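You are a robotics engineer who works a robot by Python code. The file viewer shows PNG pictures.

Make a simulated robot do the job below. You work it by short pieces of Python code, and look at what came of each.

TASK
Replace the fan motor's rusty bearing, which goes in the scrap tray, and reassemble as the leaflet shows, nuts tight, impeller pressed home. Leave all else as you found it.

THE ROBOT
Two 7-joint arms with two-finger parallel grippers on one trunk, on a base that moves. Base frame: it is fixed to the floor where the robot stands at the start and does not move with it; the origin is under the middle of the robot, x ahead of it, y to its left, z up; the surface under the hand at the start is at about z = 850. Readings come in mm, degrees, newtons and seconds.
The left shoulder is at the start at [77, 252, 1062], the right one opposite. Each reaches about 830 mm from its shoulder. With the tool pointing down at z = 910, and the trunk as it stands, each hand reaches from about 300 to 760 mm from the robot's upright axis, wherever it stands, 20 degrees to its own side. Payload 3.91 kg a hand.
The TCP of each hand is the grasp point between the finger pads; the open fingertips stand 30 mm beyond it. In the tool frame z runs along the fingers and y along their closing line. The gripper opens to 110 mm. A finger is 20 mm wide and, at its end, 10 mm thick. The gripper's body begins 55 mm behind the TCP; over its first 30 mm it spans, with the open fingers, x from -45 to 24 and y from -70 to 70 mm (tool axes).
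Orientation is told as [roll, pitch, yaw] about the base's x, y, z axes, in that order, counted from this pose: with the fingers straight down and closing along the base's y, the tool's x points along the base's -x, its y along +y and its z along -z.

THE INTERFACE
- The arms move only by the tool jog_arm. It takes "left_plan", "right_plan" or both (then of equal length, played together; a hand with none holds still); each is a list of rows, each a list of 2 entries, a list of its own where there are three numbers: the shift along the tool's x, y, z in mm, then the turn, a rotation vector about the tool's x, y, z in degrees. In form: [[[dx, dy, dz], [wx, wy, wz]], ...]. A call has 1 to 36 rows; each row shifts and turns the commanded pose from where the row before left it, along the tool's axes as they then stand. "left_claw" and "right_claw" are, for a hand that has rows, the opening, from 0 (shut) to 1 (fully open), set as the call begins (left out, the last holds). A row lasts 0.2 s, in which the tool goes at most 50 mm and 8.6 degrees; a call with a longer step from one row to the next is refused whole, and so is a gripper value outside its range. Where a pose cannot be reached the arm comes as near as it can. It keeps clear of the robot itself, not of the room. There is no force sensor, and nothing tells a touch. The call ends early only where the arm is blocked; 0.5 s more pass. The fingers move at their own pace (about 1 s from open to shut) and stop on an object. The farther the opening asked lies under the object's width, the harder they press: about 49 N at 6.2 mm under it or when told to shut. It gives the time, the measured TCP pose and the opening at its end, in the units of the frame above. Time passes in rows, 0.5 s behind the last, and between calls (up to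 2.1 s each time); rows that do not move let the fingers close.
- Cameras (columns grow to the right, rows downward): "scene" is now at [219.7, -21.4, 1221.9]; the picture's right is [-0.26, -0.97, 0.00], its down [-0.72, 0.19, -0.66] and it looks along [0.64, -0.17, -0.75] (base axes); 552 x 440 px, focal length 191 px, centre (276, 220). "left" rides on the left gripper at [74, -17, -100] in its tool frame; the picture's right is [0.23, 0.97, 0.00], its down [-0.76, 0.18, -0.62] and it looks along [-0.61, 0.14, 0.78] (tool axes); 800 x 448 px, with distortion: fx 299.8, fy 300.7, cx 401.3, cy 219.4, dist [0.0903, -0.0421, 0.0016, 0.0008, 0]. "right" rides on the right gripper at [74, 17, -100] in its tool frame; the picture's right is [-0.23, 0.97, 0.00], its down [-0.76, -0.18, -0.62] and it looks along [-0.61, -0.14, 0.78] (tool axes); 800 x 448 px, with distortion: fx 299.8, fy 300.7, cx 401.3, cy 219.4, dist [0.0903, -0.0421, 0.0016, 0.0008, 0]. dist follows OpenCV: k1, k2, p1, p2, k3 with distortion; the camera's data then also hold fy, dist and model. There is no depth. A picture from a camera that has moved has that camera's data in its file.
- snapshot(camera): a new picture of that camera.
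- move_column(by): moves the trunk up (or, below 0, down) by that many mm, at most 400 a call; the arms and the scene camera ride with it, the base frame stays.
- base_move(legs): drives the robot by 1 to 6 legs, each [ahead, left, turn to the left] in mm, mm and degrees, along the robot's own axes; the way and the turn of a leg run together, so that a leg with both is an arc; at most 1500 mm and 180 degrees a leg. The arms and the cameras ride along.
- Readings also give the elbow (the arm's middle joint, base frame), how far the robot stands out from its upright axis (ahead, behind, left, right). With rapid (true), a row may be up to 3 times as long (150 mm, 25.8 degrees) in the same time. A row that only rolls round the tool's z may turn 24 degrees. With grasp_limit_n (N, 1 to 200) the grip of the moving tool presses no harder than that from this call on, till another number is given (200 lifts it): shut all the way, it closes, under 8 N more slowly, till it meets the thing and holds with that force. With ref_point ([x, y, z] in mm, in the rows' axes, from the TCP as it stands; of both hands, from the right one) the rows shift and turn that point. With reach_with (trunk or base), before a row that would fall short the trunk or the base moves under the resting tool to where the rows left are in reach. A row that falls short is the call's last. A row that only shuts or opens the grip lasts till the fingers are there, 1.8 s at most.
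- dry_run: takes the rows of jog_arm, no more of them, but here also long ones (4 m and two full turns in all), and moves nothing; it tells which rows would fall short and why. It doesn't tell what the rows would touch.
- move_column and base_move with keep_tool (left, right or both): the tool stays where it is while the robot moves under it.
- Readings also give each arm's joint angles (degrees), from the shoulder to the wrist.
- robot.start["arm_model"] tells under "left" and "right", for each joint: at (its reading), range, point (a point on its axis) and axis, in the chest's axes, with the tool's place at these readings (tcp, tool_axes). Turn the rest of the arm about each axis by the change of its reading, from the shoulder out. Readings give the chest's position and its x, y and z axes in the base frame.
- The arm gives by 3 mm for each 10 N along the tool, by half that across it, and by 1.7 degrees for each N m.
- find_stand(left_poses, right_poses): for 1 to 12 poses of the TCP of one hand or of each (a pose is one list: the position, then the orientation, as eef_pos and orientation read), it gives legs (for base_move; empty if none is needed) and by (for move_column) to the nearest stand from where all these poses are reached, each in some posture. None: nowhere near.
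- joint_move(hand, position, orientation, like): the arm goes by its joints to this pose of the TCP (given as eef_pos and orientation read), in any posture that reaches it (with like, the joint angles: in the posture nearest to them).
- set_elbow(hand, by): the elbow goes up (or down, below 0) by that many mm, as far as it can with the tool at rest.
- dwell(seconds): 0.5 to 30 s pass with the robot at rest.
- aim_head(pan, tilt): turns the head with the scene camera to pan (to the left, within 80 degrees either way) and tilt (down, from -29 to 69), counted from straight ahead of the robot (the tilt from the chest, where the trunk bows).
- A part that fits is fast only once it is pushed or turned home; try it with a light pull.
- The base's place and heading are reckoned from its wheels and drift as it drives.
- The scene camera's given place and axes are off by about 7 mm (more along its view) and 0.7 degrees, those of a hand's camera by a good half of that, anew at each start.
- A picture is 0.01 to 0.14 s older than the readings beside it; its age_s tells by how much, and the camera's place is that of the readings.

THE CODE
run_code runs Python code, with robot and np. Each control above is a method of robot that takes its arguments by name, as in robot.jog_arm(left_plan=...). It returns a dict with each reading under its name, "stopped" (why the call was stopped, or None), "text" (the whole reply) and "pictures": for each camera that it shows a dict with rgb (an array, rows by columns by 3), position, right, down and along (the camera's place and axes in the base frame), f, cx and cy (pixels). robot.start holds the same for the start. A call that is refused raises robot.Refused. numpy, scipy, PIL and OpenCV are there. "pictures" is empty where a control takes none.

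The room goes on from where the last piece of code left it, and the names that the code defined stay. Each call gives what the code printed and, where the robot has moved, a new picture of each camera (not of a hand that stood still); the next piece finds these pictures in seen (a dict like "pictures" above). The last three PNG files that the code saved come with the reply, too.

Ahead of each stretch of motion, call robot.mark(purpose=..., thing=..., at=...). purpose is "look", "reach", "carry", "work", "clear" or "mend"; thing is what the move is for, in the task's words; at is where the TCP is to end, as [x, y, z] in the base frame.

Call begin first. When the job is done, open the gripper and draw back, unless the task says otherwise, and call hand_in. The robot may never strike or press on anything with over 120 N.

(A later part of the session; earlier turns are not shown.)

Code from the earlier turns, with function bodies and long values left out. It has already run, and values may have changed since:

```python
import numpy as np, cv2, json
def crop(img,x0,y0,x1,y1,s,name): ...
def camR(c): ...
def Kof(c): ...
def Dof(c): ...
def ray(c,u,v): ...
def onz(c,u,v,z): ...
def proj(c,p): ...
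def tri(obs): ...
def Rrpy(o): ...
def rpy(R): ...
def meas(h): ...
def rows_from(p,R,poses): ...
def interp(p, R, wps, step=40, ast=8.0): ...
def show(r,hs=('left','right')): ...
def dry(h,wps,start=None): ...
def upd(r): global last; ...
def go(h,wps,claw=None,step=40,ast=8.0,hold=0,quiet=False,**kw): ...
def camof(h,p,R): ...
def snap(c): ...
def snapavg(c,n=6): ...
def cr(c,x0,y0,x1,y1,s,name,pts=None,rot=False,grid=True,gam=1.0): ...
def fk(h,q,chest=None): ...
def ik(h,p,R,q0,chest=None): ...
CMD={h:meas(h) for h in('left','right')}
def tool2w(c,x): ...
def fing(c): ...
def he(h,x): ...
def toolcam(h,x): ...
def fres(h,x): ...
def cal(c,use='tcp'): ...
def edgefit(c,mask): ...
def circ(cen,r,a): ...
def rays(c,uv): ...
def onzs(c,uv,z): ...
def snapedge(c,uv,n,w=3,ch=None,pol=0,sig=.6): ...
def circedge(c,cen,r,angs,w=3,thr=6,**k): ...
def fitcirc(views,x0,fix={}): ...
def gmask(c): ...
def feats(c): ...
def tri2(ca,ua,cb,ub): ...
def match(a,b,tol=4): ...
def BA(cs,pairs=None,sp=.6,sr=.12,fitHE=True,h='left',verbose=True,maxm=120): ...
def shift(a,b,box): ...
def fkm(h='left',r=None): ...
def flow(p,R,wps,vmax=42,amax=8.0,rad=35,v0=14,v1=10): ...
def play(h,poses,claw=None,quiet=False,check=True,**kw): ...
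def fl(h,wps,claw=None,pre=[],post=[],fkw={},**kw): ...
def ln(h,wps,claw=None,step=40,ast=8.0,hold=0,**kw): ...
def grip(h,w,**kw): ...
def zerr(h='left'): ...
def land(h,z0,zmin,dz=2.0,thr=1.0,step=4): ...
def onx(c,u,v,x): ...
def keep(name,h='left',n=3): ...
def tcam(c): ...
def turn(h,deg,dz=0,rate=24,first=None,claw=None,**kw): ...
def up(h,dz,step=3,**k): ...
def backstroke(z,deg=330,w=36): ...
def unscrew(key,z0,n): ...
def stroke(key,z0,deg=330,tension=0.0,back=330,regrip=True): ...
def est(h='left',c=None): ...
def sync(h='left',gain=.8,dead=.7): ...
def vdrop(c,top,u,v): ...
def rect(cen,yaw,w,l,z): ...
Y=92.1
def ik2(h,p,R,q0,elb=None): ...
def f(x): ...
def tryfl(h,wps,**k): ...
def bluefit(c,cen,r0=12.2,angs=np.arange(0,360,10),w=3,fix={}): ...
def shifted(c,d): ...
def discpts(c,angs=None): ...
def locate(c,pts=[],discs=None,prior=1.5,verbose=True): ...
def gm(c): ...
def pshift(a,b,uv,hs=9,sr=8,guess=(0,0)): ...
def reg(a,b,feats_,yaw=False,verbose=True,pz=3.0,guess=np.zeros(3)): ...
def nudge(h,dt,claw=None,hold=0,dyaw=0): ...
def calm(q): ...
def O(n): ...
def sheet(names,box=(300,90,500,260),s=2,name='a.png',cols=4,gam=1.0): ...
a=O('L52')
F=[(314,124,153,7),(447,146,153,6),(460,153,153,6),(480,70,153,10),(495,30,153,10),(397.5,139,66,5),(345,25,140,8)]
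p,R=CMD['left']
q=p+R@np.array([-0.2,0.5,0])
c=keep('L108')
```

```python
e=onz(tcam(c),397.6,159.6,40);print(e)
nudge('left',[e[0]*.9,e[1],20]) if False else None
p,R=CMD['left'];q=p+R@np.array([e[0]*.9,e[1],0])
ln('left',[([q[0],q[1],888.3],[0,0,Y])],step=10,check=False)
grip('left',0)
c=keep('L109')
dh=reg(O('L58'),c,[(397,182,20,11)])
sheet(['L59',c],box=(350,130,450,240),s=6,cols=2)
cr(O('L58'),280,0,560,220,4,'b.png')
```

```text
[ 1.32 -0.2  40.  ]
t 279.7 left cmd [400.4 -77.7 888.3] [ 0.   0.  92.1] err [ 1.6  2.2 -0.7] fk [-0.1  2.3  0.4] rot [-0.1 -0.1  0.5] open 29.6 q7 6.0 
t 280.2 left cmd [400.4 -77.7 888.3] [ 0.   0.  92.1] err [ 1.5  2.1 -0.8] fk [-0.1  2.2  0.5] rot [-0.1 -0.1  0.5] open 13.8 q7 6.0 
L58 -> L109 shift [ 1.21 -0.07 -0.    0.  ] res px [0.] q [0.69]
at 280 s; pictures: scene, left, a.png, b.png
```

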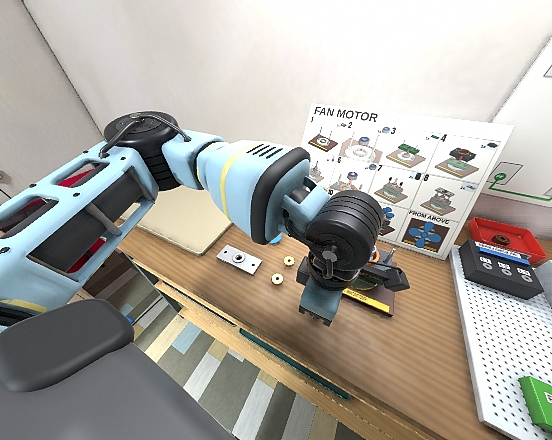

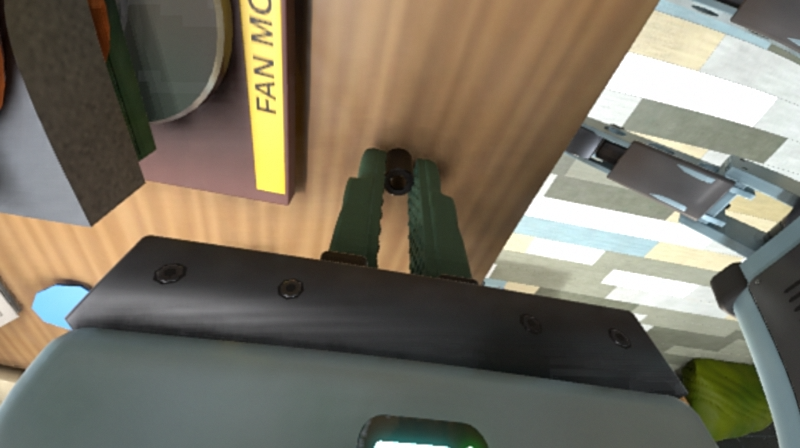

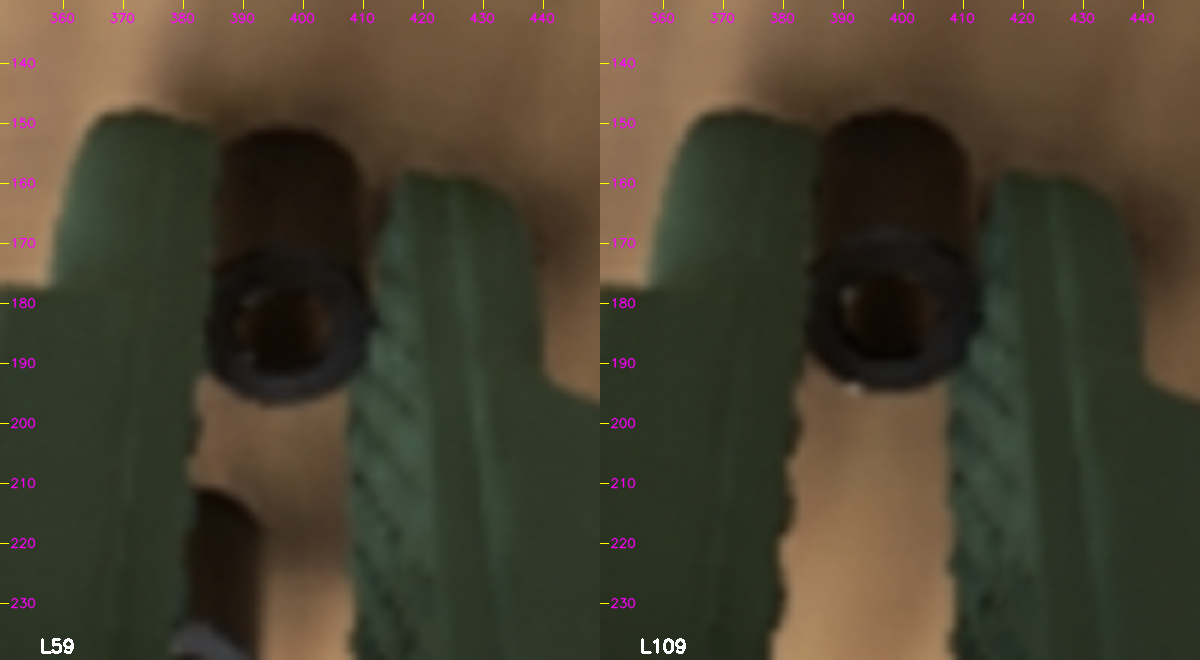

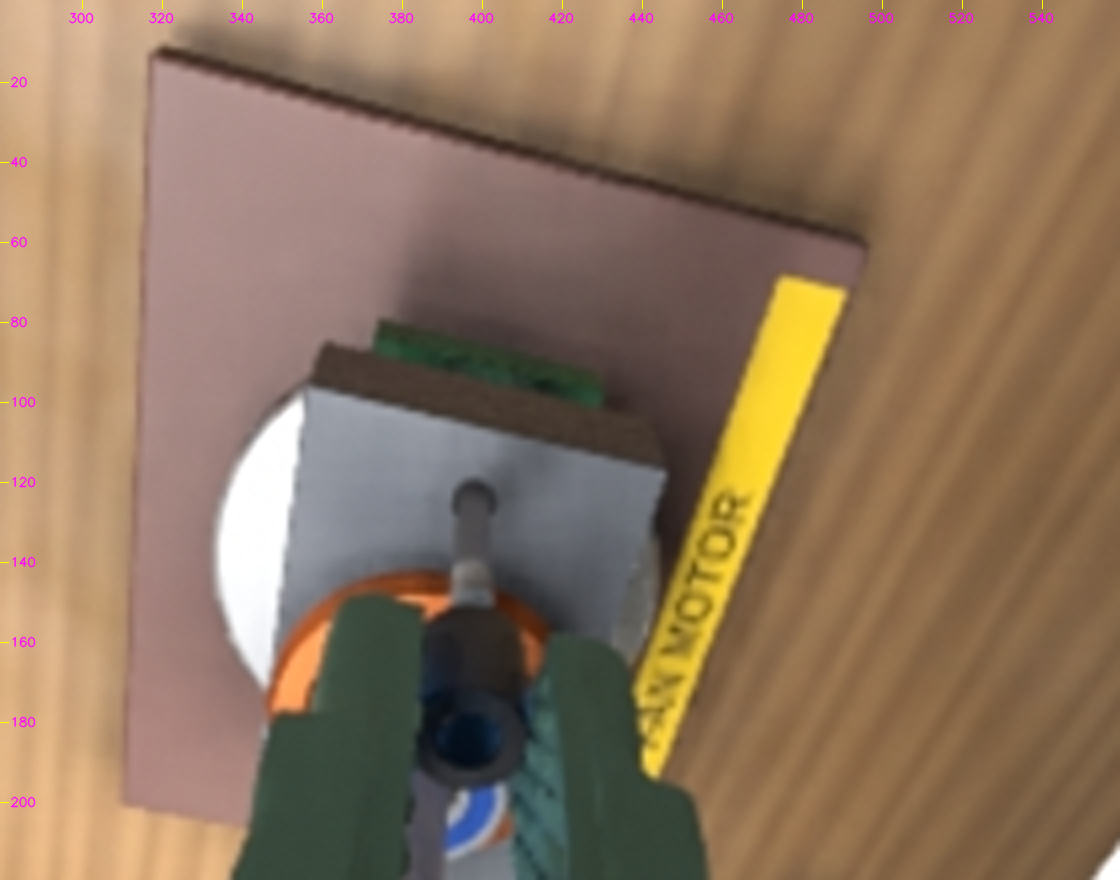

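```python
robot.mark(purpose='carry',thing='second spacer',at=[519.5,-160.5,960])
fl('left',[([402,-80,940],[0,0,Y],25),([440,-160.5,1014],[0,0,Y],40),([519.3,-160.5,1008],[0,0,Y])])
c=keep('L110');a=O('L58')
F2=[(318,13,153,7),(495,60,153,7),(475,69,153,6),(491,72,153,6),(459,130,153,10),(450,160,153,8),(311,200,153,6)]
d=reg(a,c,F2,yaw=True,guess=np.array([1,0,-3.]))
print('stud in L58',onz(tcam(c),398,124.8,90.7),'spacer now',onz(tcam(c),397.3,181.3,20))
sheet(['L58',c],box=(360,100,440,200),s=8,cols=2)
```

```text
t 282.2 left cmd [ 519.3 -160.5 1008. ] [ 0.   0.  92.1] err [ 0.2  0.7 -0.6] fk [-0.3  0.7 -0.7] rot [0.  0.  0.5] open 13.8 q7 -15.5 
L58 -> L110 shift [ 0.32 -2.   -2.75  0.22] res px [0.1 0.2 0.1 0.1 0.2 0.1 0.1] q [0.99 0.98 1.   0.99 0.96 0.9  0.98]
stud in L58 [-0.45 -0.08 90.7 ] spacer now [ 0.65  0.01 20.  ]
at 282 s; pictures: scene, left, a.png
```

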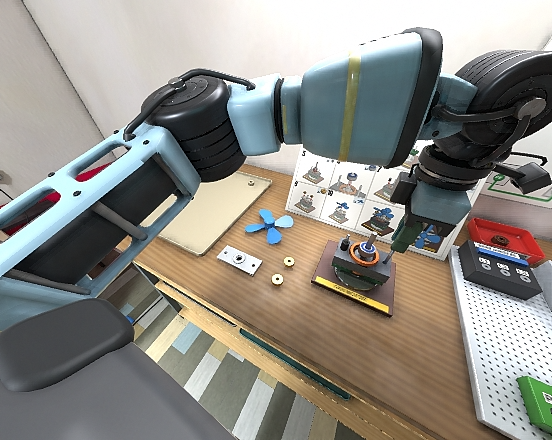

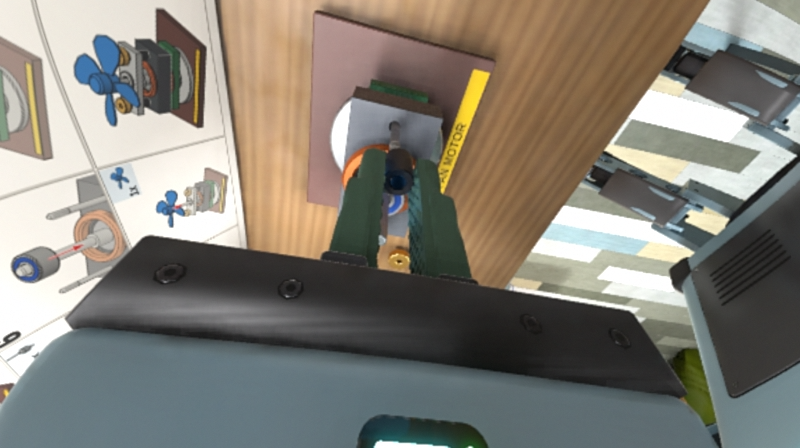

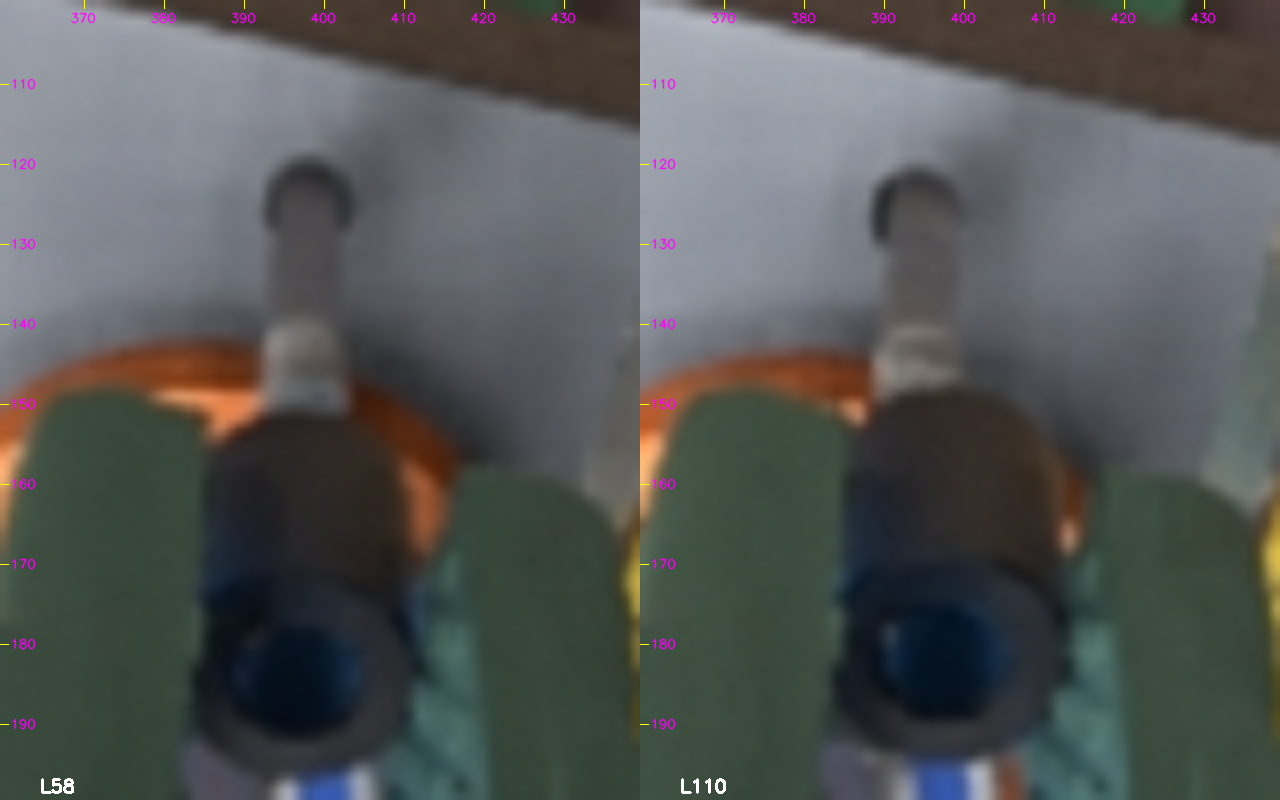

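```python
nudge('left',[-0.8,-2.0,3])
c=keep('L111')
d=reg(a,c,F2,yaw=True,guess=np.array([1,0,-6.]))
sheet(['L58',c],box=(360,100,440,200),s=8,cols=2)
```

```text
t 282.8 left cmd [ 521.3 -159.6 1005. ] [ 0.   0.  92.1] err [1.2 1.3 1.4] fk [0.3 1.5 0.7] rot [-0.1 -0.1  0.5] open 13.8 q7 -15.9 
L58 -> L111 shift [ 2.01  0.87 -4.95  0.22] res px [0.  0.4 0.  0.1 0.2 0.2 0.1] q [0.99 0.94 1.   0.99 0.95 0.94 0.97]
at 283 s; pictures: scene, a.png
```

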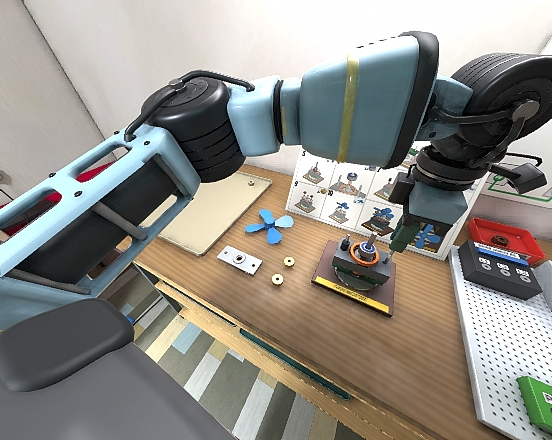

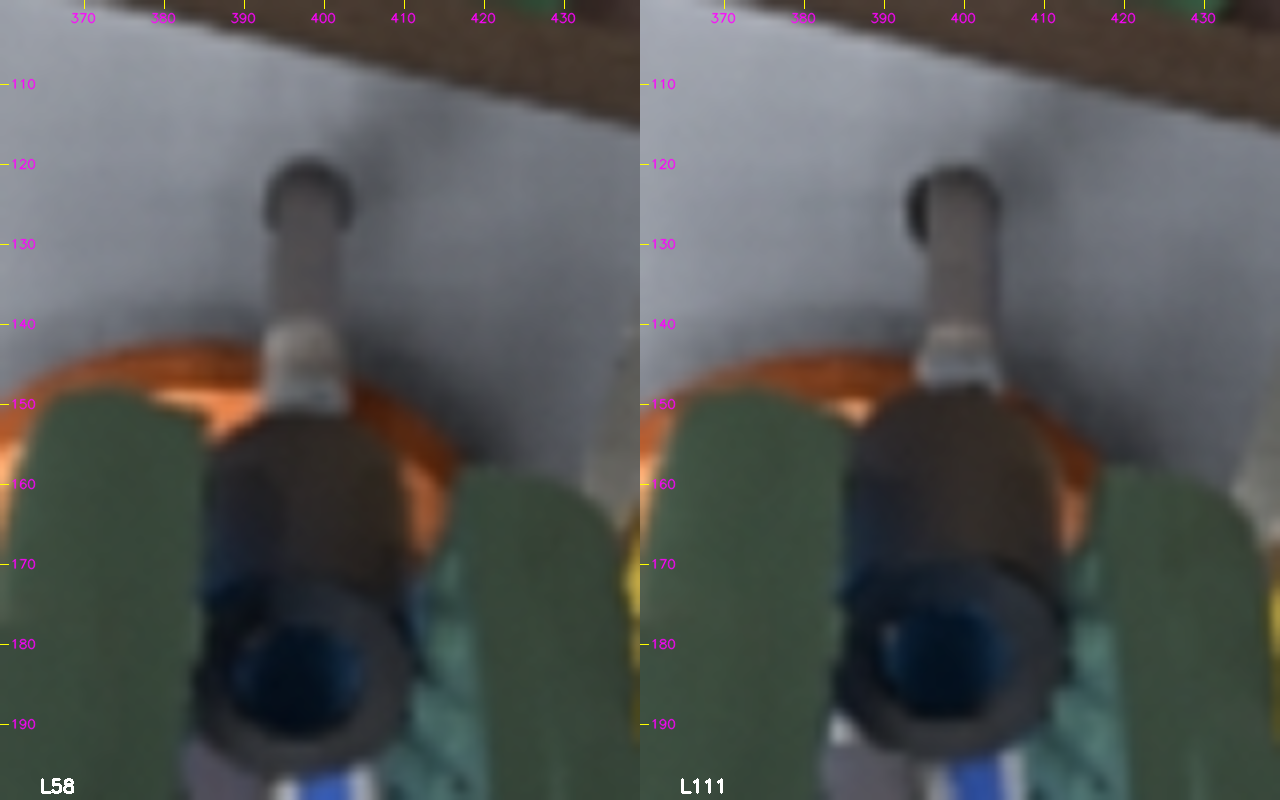

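```python
p,R=CMD['left'];q=p+R@np.array([0.7,0.6,0])
ln('left',[([q[0],q[1],1003],[0,0,Y],3),([q[0],q[1],995],[0,0,Y],3)],check=False)
c=keep('L112')
d=reg(a,c,F2,yaw=True,guess=np.array([1.2,0.2,-15.]))
sheet(['L58',c],box=(360,100,440,200),s=8,cols=2)
```

```text
t 283.8 left cmd [ 520.7 -160.3  995. ] [ 0.   0.  92.1] err [0.8 1.9 1. ] fk [ 0.4  2.  -0.3] rot [-0.1 -0.1  0.5] open 13.8 q7 -15.4 
L58 -> L112 shift [  1.43   0.13 -16.29   0.29] res px [0.  0.2 0.2 0.1 0.1 0.2 0. ] q [0.98 0.98 0.99 0.99 0.92 0.88 0.98]
at 284 s; pictures: scene, left, a.png
```

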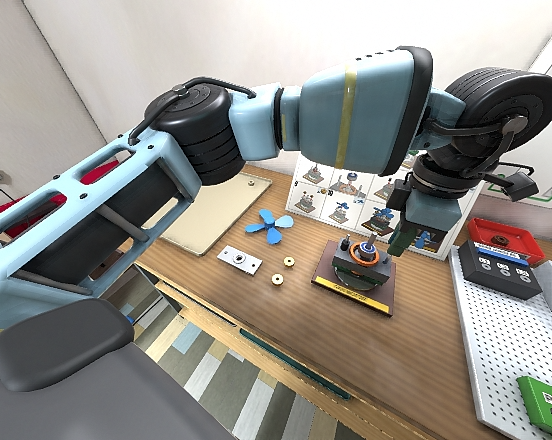

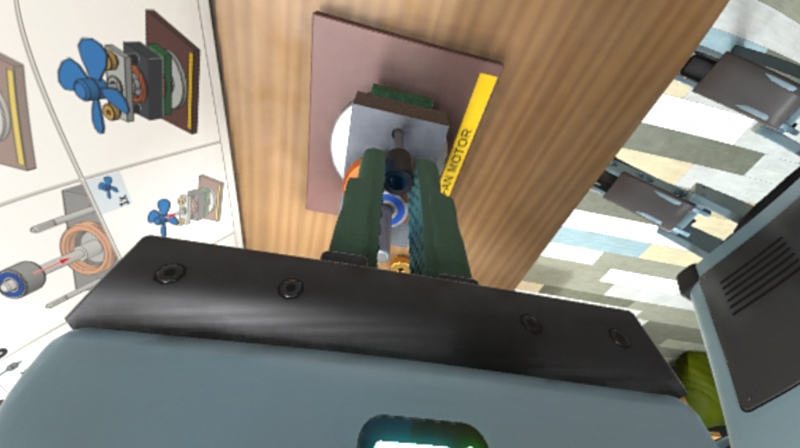

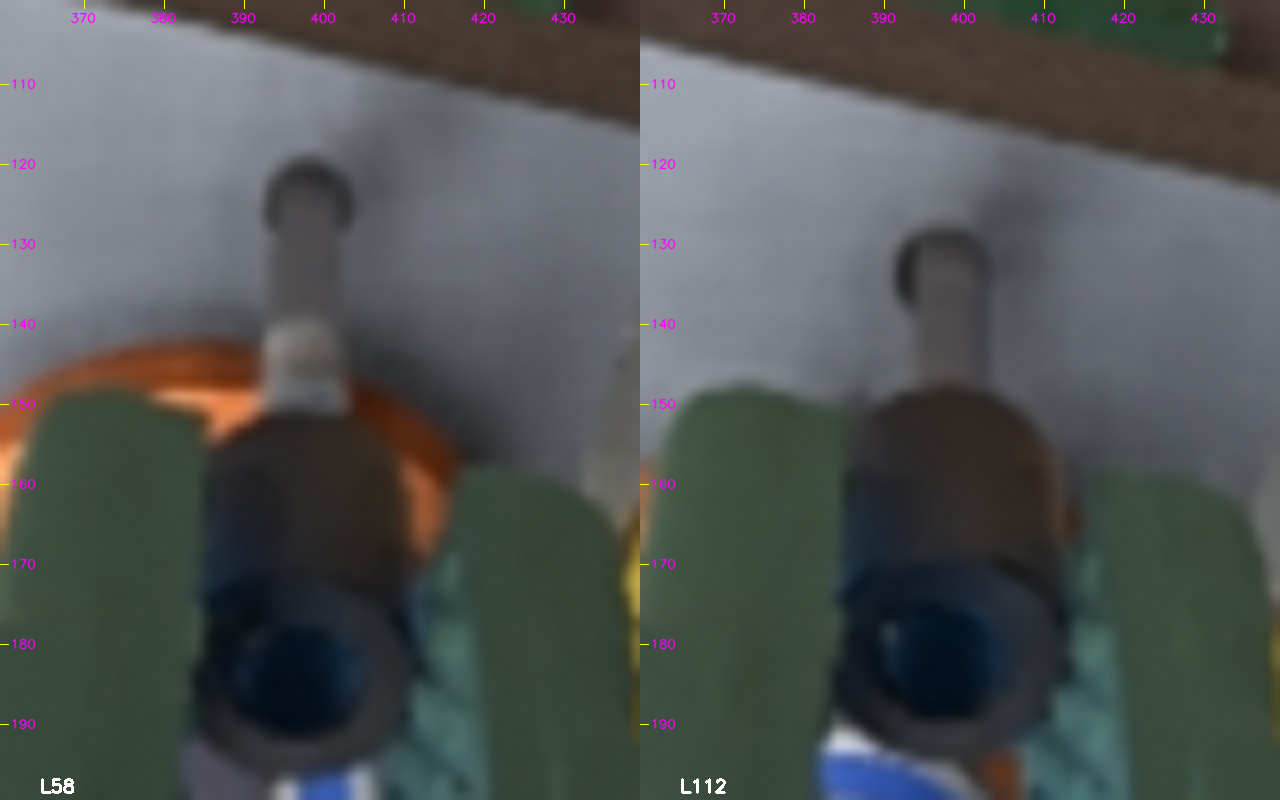

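```python
ln('left',[([q[0],q[1]-.2,966],[0,0,Y],8),([q[0],q[1]-.2,960.2],[0,0,Y],3)],check=False)
c=keep('L113')
sheet(['L57',c],box=(340,80,470,230),s=5,cols=2)
for n in ['L41','L42','L43','L44','L45','L46','L47','L48']:
    o=O(n);print(n,o['cmd'][0].round(1),rpy(o['cmd'][1]).round(1),o['meas'][0],o['open'])
sheet(['L42','L43','L44','L45','L47','L48'],cols=3,box=(270,20,530,290),s=2,name='b.png')
```

```text
t 285.4 left cmd [ 520.7 -160.5  960.2] [ 0.   0.  92.1] err [2.8 1.4 0.7] fk [1.2 2.  0.3] rot [0.  0.  0.5] open 13.8 q7 -14.6 
L41 [ 518.5 -122.6  995.7] [ 0.   0.  92.1] [ 520.3 -121.9  998.3] 57.8
L42 [ 518.8 -121.7  971.5] [ 0.   0.  92.1] [ 519.6 -120.2  972.7] 54.2
L43 [ 518.8 -121.7  971.5] [ 0.   0.  92.1] [ 519.7 -120.2  973. ] 41.5
L44 [ 518.8 -121.7  985.5] [ 0.   0.  92.1] [ 519.2 -120.7  986.2] 41.5
L45 [ 518.8 -121.7 1031.5] [ 0.   0.  92.1] [ 518.7 -119.  1033.4] 41.5
L46 [417.7 125.  895. ] [ 0.   0.  92.1] [418.2 126.4 895.5] 41.5
L47 [417.7 125.  878. ] [ 0.   0.  92.1] [420.4 126.9 879.7] 41.5
L48 [417.7 125.  879.5] [ 0.   0.  92.1] [419.2 127.  882. ] 55.5
at 285 s; pictures: scene, left, a.png, b.png
```

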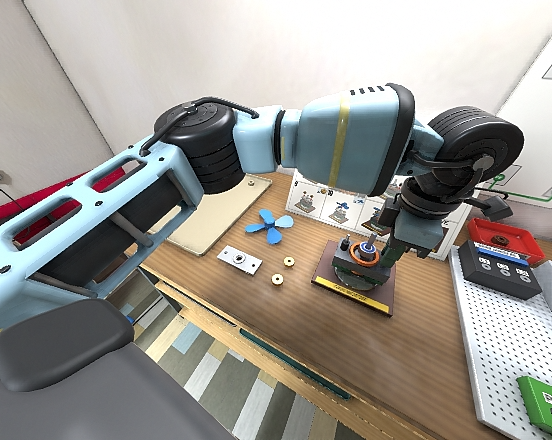

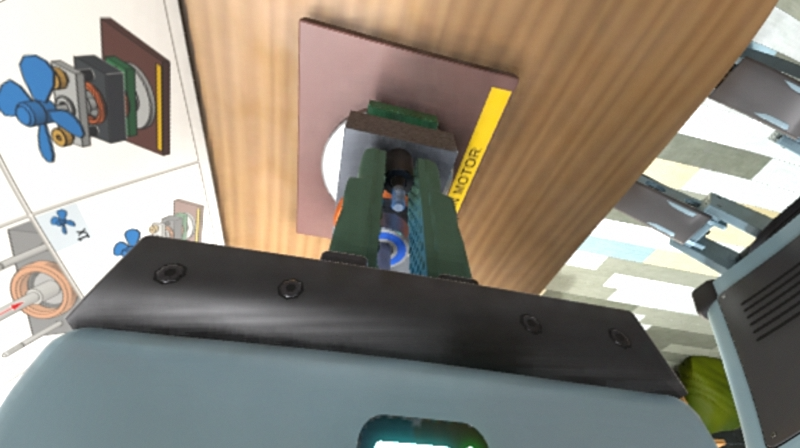

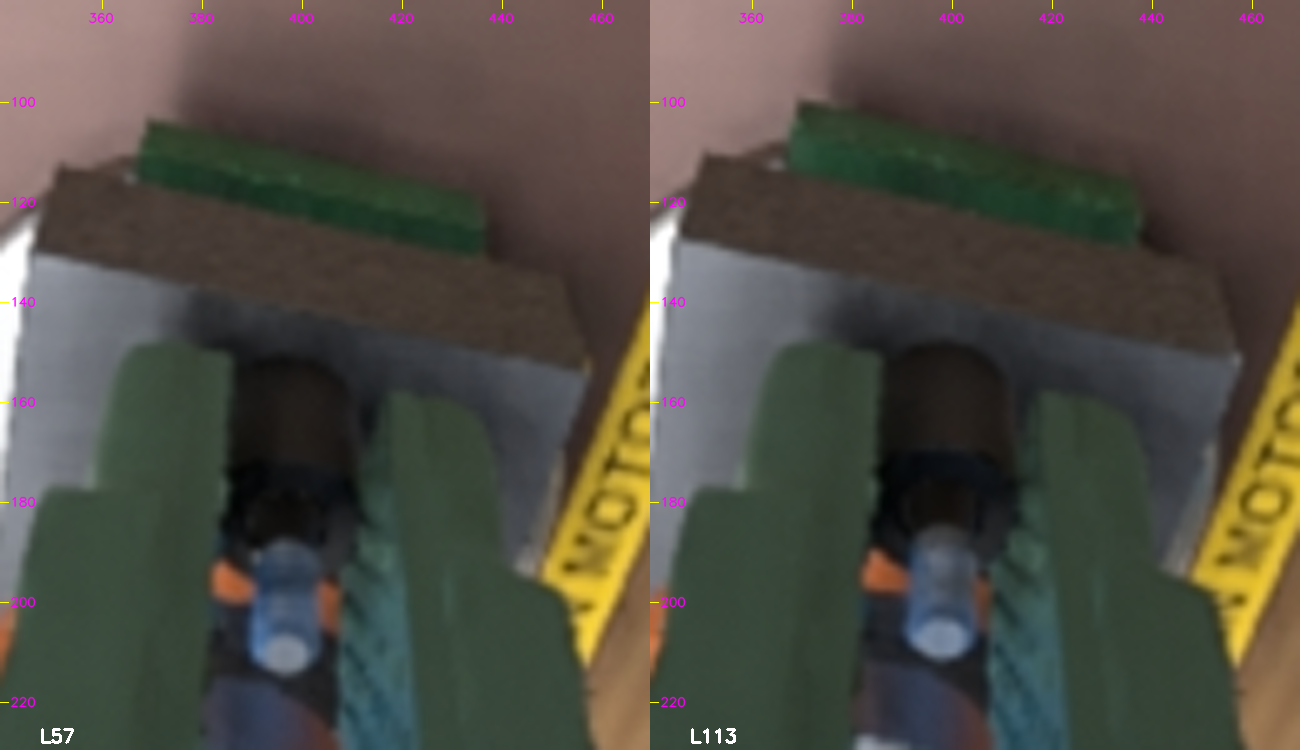

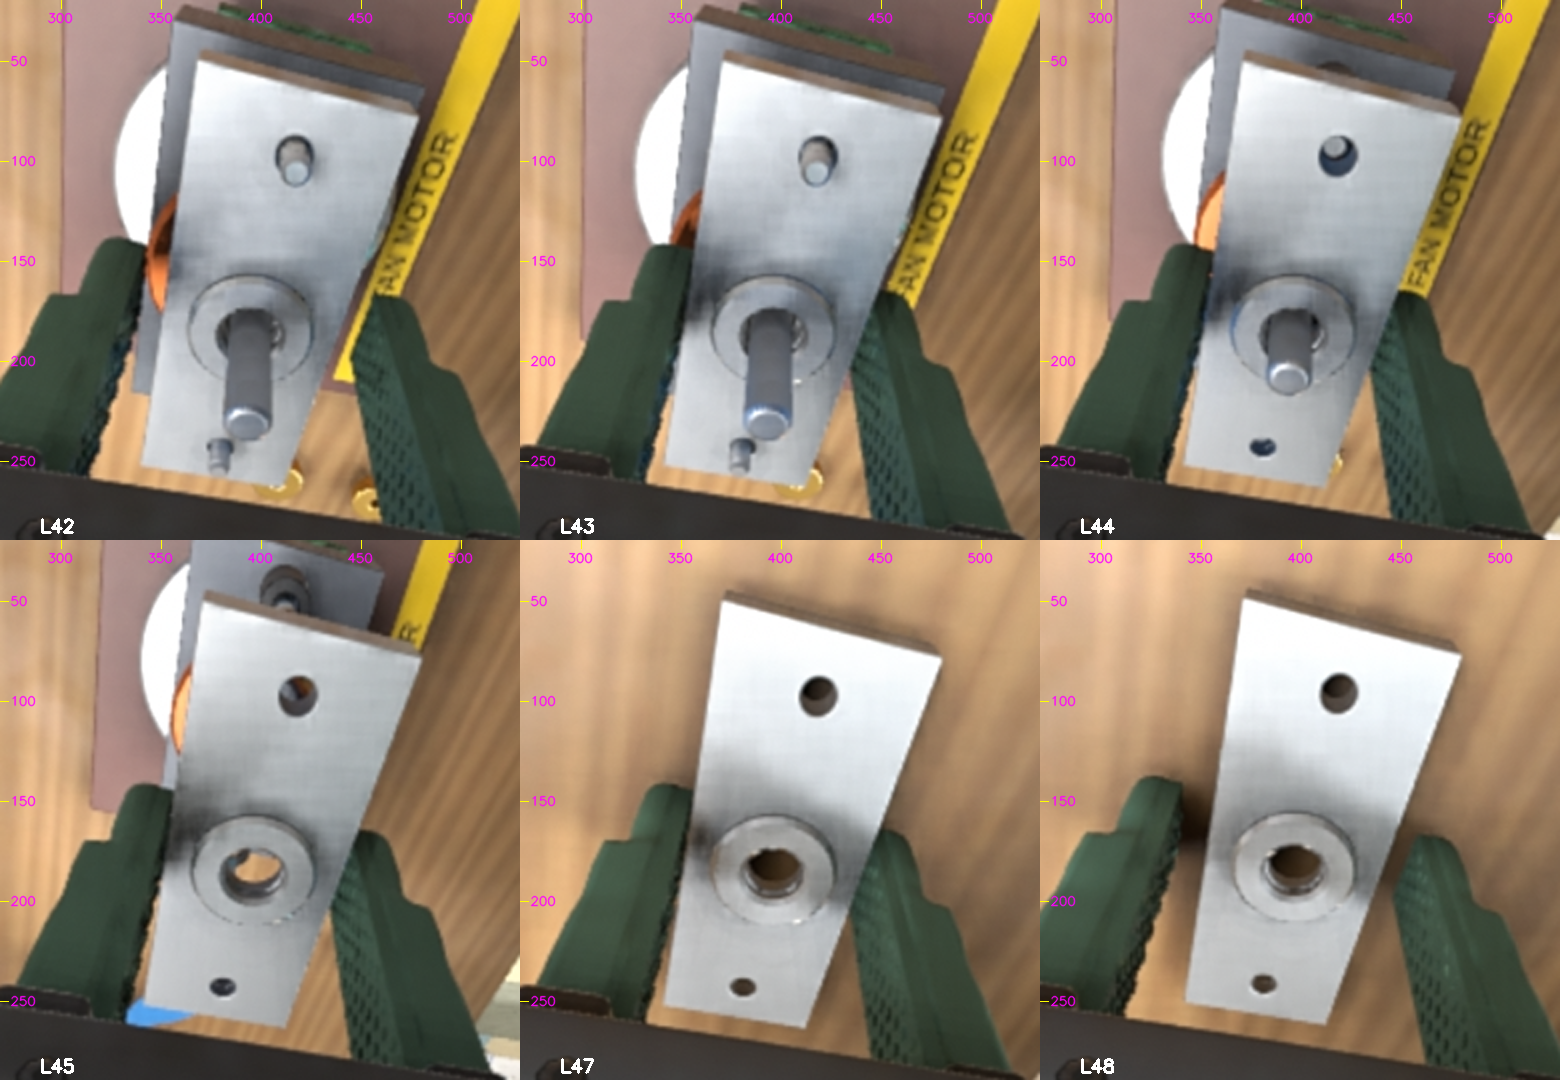

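```python
robot.mark(purpose='clear',thing='second spacer',at=[520.7,-160.5,1020])
grip('left',30)
keep('L114')
robot.mark(purpose='reach',thing='top bracket',at=[417.7,125,880])
fl('left',[([520.7,-160.5,1035],[0,0,Y],22),([450,-110,1035],[0,0,Y],45),([417.7,125,990],[0,0,Y],60),([417.7,125,900],[0,0,Y])],claw=55)
c=keep('L115')
t=tcam(c)
FB=[(371,49,21,6),(480,77,21,6),(418.5,96.5,21,11),(396,184,18,16),(381.5,241.5,21,8)]
d=reg(O('L48'),c,FB,yaw=True,guess=np.array([0,0,20.]))
```

```text
t 286.0 left cmd [ 520.7 -160.5  960.2] [ 0.   0.  92.1] err [2.9 1.2 0.5] fk [0.7 1.5 0.1] rot [0.  0.  0.5] open 29.8 q7 -14.6 
t 289.0 left cmd [417.7 125.  900. ] [ 0.   0.  92.1] err [-0.9 -0.2  0.6] fk [-2.   0.2  0.2] rot [0.  0.  0.5] open 54.8 q7 -20.5 
L48 -> L115 shift [-1.53 -2.95 19.91  0.11] res px [0.  0.1 0.2 0.5 0.2] q [0.98 0.99 0.79 0.91 0.97]
at 289 s; pictures: scene, left
```

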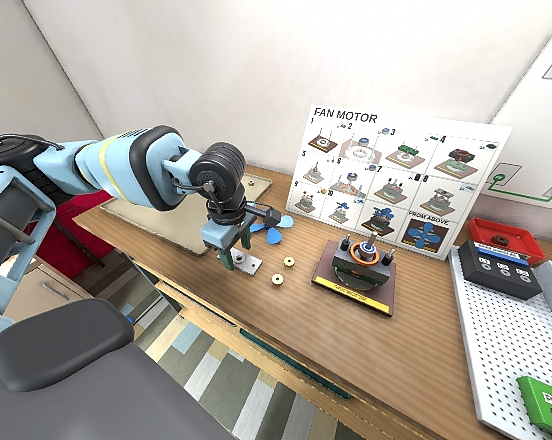

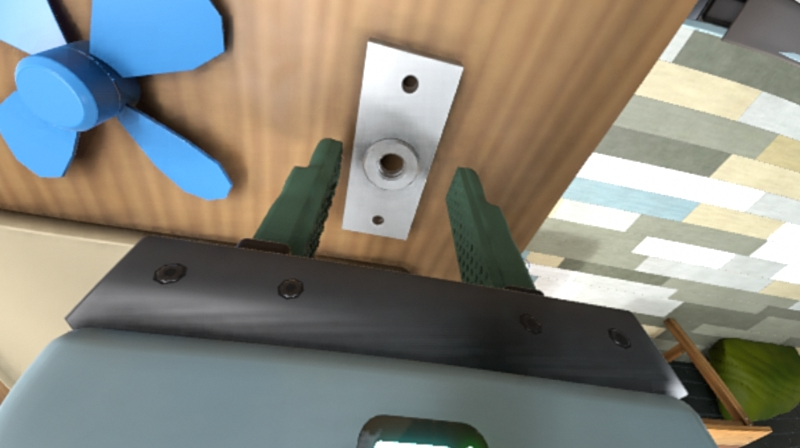

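```python
nudge('left',[d[0]*.85,d[1]*.85,19.7]) if False else None
p,R=CMD['left'];q=p+R@np.array([d[0]*.85,d[1]*.85,0])
ln('left',[([q[0],q[1],886],[0,0,Y],10),([q[0],q[1],880.3],[0,0,Y],6)],check=False)
c=keep('L116')
d=reg(O('L48'),c,FB,yaw=True)
```

```text
t 290.0 left cmd [420.2 126.4 880.3] [ 0.   0.  92.1] err [0.3 1.  0.4] fk [-0.6  1.1 -0.5] rot [0.1 0.  0.4] open 54.8 q7 -21.2 
L48 -> L116 shift [ 0.41  0.66 -0.07  0.25] res px [0.1 0.1 0.1 0.2 0.1] q [0.99 0.99 0.99 0.96 0.99]
at 290 s; pictures: scene, left
```

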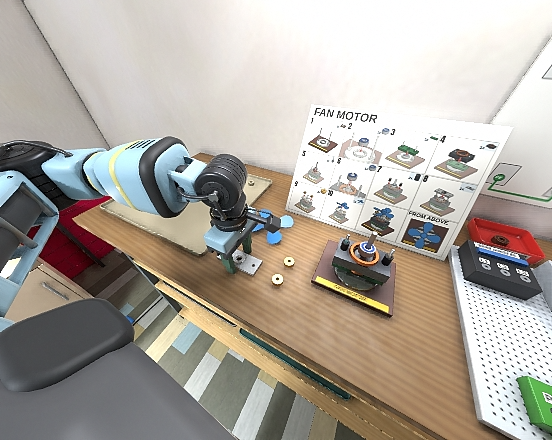

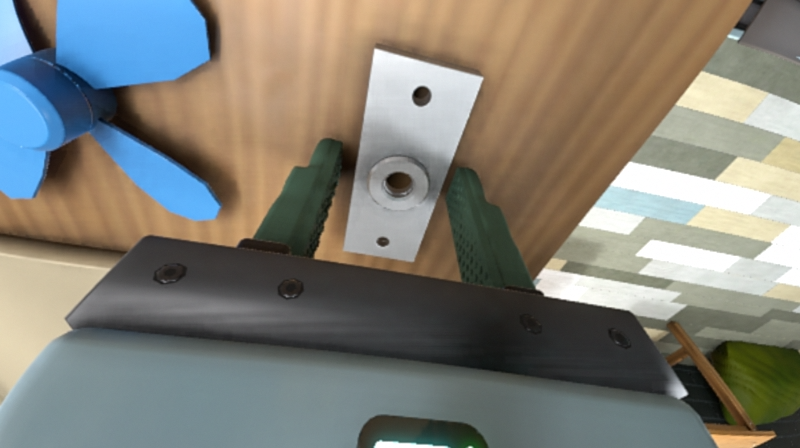

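```python
grip('left',0)
c=keep('L117')
dh=reg(O('L45'),c,FB[2:],yaw=True)
robot.mark(purpose='carry',thing='top bracket',at=[519.5,-120.5,972.5])
fl('left',[([421,125,1035],[0,0,Y],70),([519.5,-120.5,1032],[0,0,Y],6),([519.5,-120.5,1025],[0,0,Y])])
c=keep('L118')
dh=reg(O('L45'),c,[(371,49,21,5),(418.5,96.5,21,11),(396,170,18,8),(381.5,241.5,21,6),(341,250,21,5),(411,261,21,5)],yaw=True)
cr(O('L45'),270,0,560,270,3,'a.png');cr(c,270,0,560,270,3,'b.png')
```

```text
t 290.9 left cmd [420.2 126.4 880.3] [ 0.   0.  92.1] err [0.3 1.1 0.3] fk [-0.6  1.1 -0.5] rot [0.1 0.  0.4] open 41.4 q7 -21.2 
L45 -> L117 shift [0.69 0.15 0.89 0.15] res px [0.  0.5 0. ] q [0.83 0.53 0.98]
t 293.7 left cmd [ 519.5 -120.5 1025. ] [ 0.   0.  92.1] err [1.6 2.  0.6] fk [2.5 1.9 0.9] rot [0.1 0.1 0.5] open 41.4 q7 -17.0 
L45 -> L118 shift [0.75 0.1  0.88 0.25] res px [0.2 0.3 2.9 0.2 0.6 0.2] q [0.79 0.94 0.86 0.98 0.83 0.98]
at 294 s; pictures: scene, left, a.png, b.png
```

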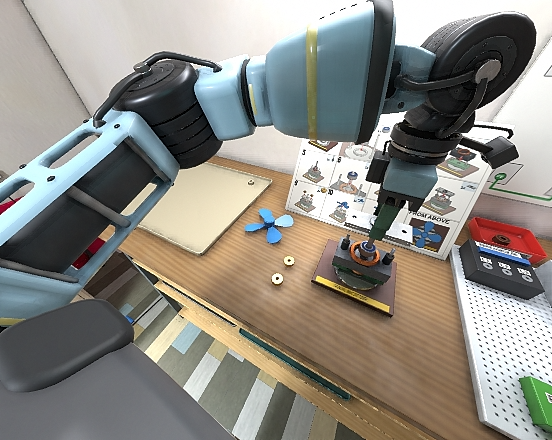

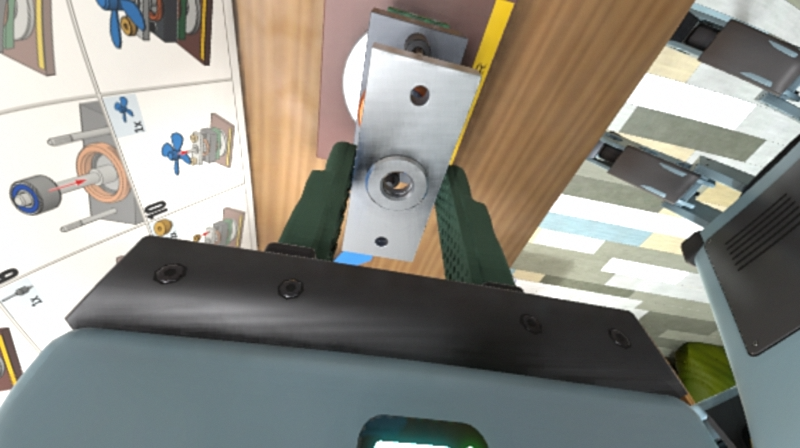

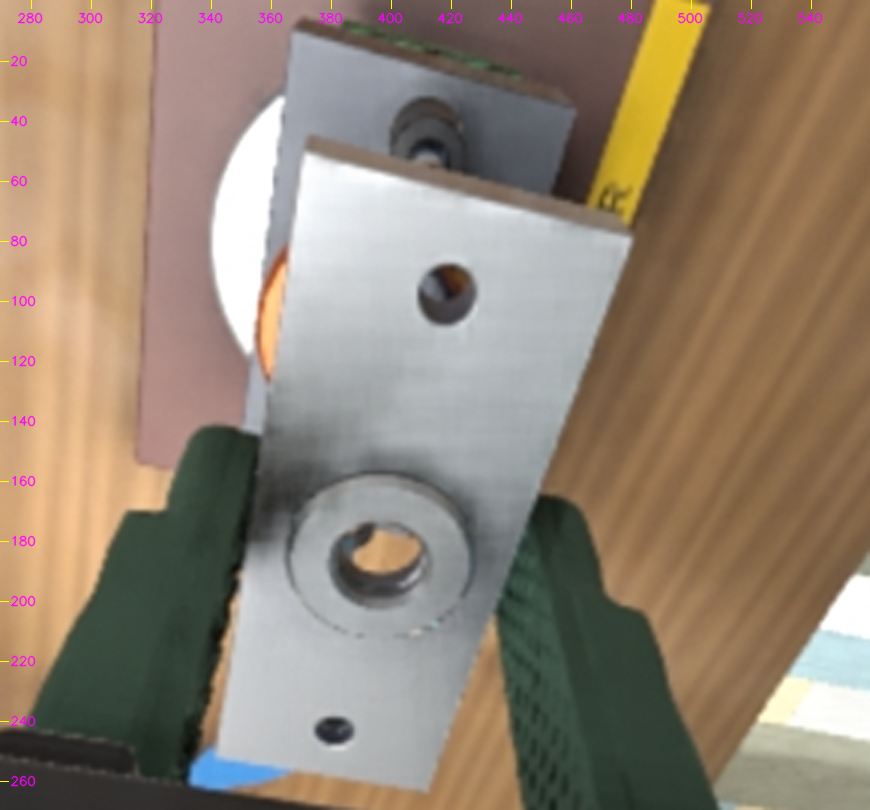

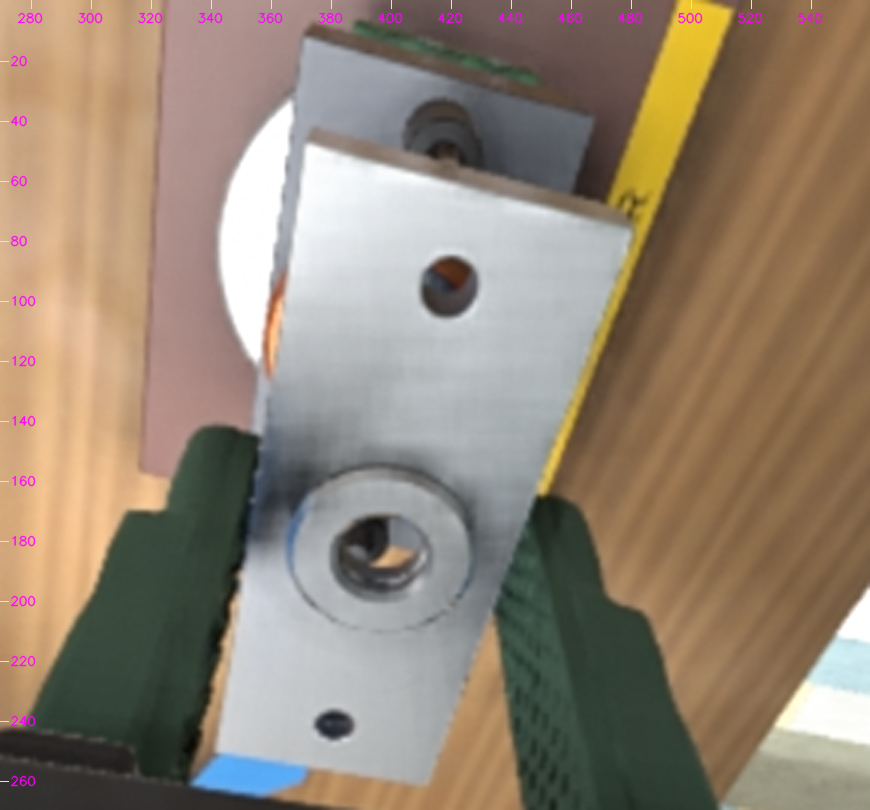

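```python
F45=[(315,155,174.5,6),(475,66,174.5,7),(341,80,160,9),(350,42,160,8),(490,30,174.5,8)]
d=reg(O('L45'),c,F45,guess=np.array([1,2,-7.]))
cr(O('L43'),200,0,560,270,3,'a.png');cr(O('L44'),200,0,560,270,3,'b.png');cr(O('L45'),200,0,560,270,3,'c.png')
```

```text
L45 -> L118 shift [-0.23  2.7  -4.36  0.  ] res px [0.5 2.8 0.1 1.7 6.4] q [0.98 0.64 1.   1.   1.  ]
at 294 s; pictures: a.png, b.png, c.png
```

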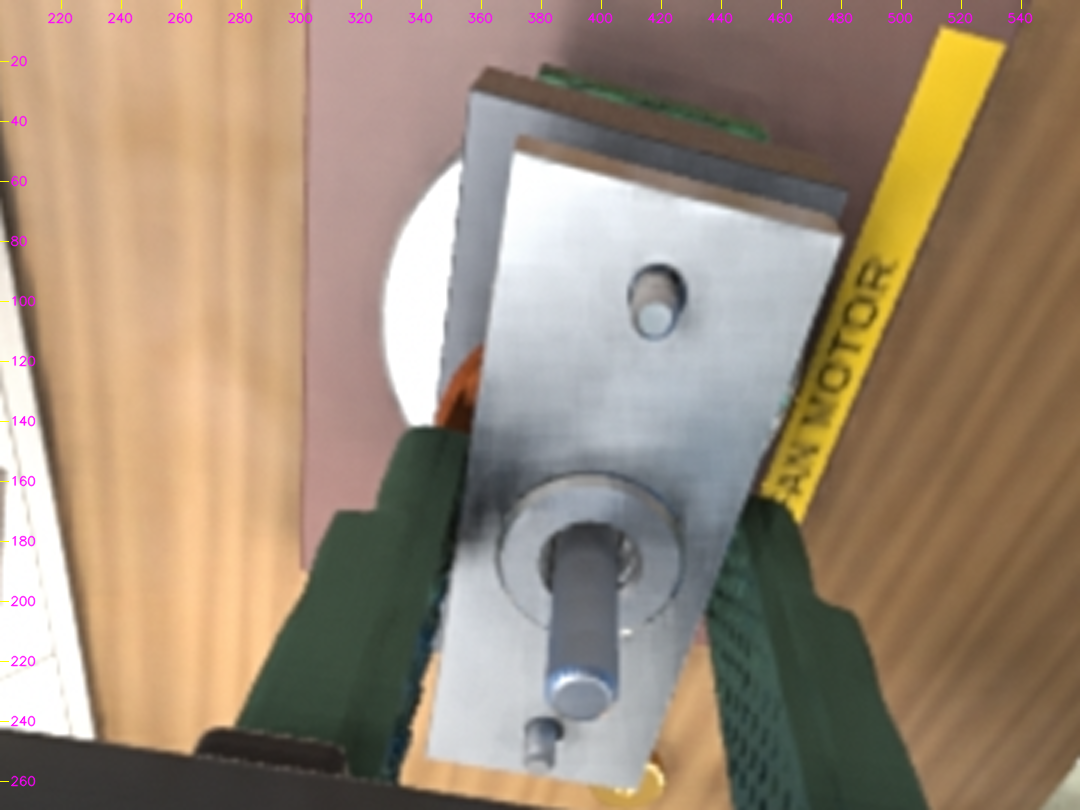

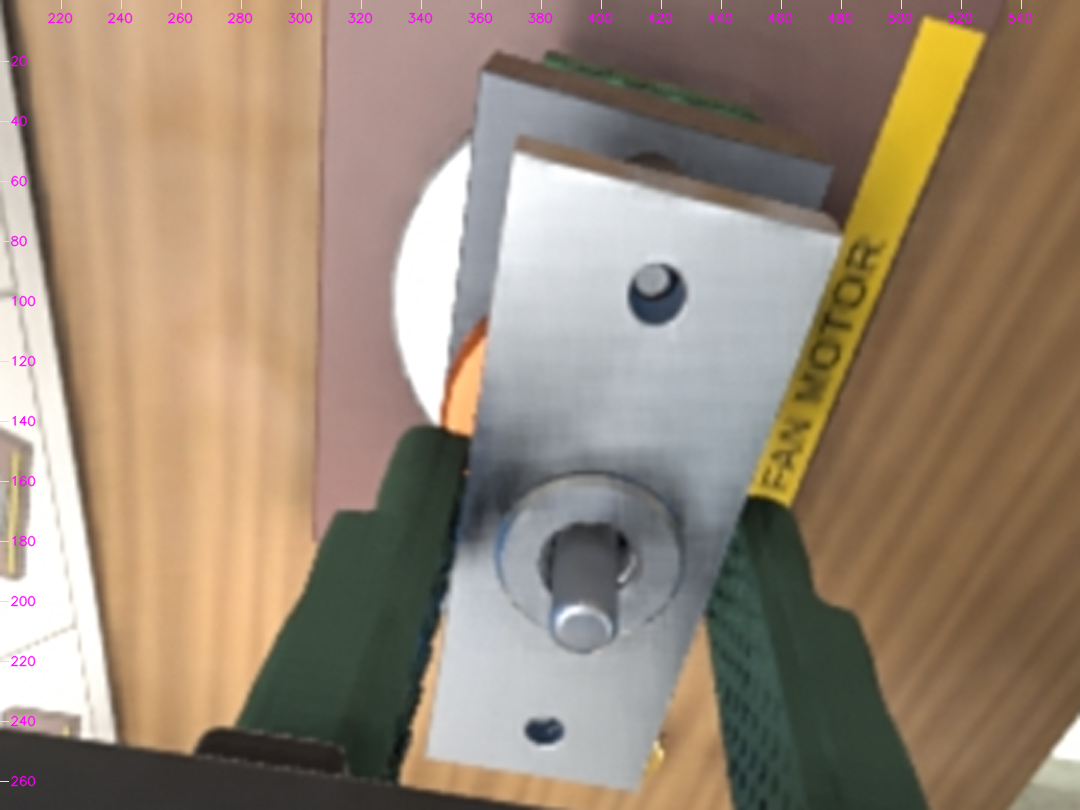

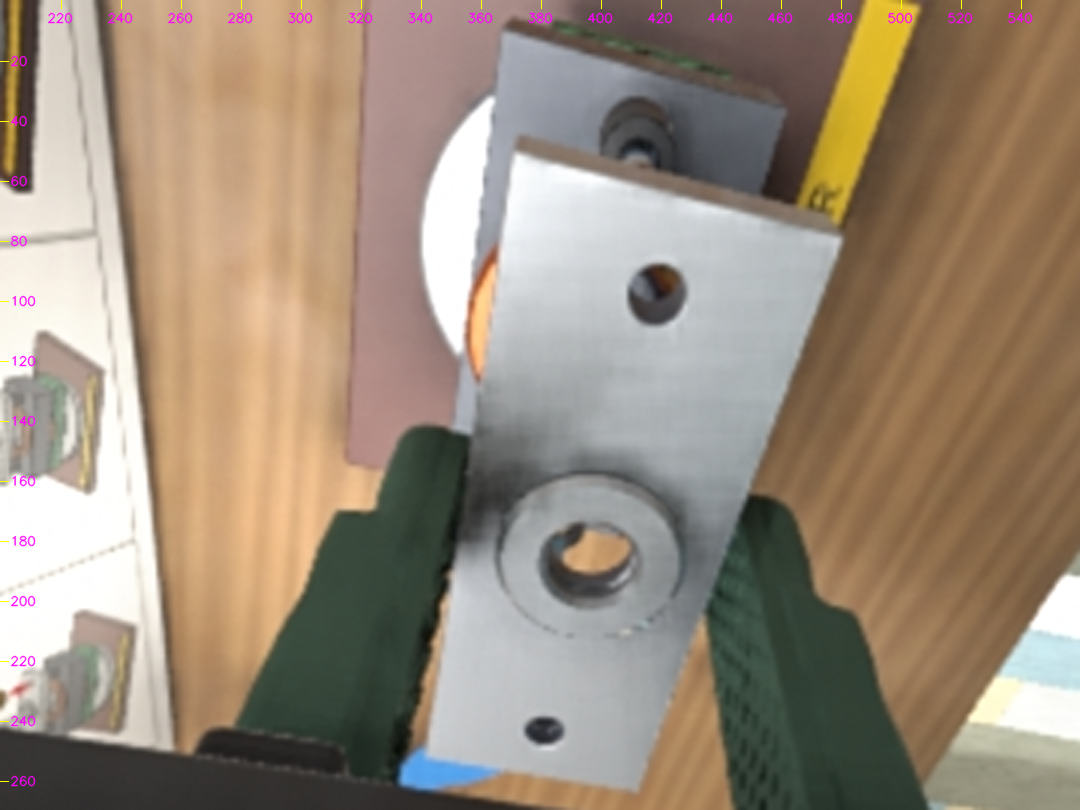

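```python
t=tcam(c)
sheet(['L107','L105','L112'],box=(370,70,460,280),s=5,cols=3)
print('L43 shaft',onz(t,393.7,231,-14), 'R stud',onz(t,418.3,106,11),'L stud',onz(t,379.5,253.5,11))
print('L44 shaft',onz(t,394,208.5,0), 'R stud',onz(t,417,92.5,25))
print('L45 holes',onz(t,418.7,97.5,20),onz(t,381.3,243,20),onz(t,396.3,187.5,16.5))
print('L118 holes',onz(t,419.5,95,20.9),onz(t,381.2,241,20.9),onz(t,396.7,185,17.4))
print('label corner L43',onz(t,534.5,14,115),'L44',onz(t,528,11,128.5),'L45',onz(t,506.5,1.5,175),'L118',onz(t,513,2.2,168.5))
print('plate corner L45',onz(t,315,154.7,175),'L118',onz(t,316.3,157,168.5))
```

```text
L43 shaft [ -0.73  -0.71 -14.  ] R stud [38.8  -0.47 11.  ] L stud [-39.14  -0.69  11.  ]
L44 shaft [-0.5  -0.92  0.  ] R stud [39.32 -0.55 25.  ]
L45 holes [39.08 -0.   20.  ] [-39.98  -0.06  20.  ] [-0.59 -0.15 16.5 ]
L118 holes [39.78  0.17 20.9 ] [-39.36  -0.28  20.9 ] [ 0.21 -0.14 17.4 ]
label corner L43 [ 70.72  65.15 115.  ] L44 [ 71.07  65.52 128.5 ] L45 [ 72.39  63.84 175.  ] L118 [ 73.02  66.66 168.5 ]
plate corner L45 [-81.69 -67.74 175.  ] L118 [-80.23 -65.16 168.5 ]
at 294 s; pictures: a.png
```

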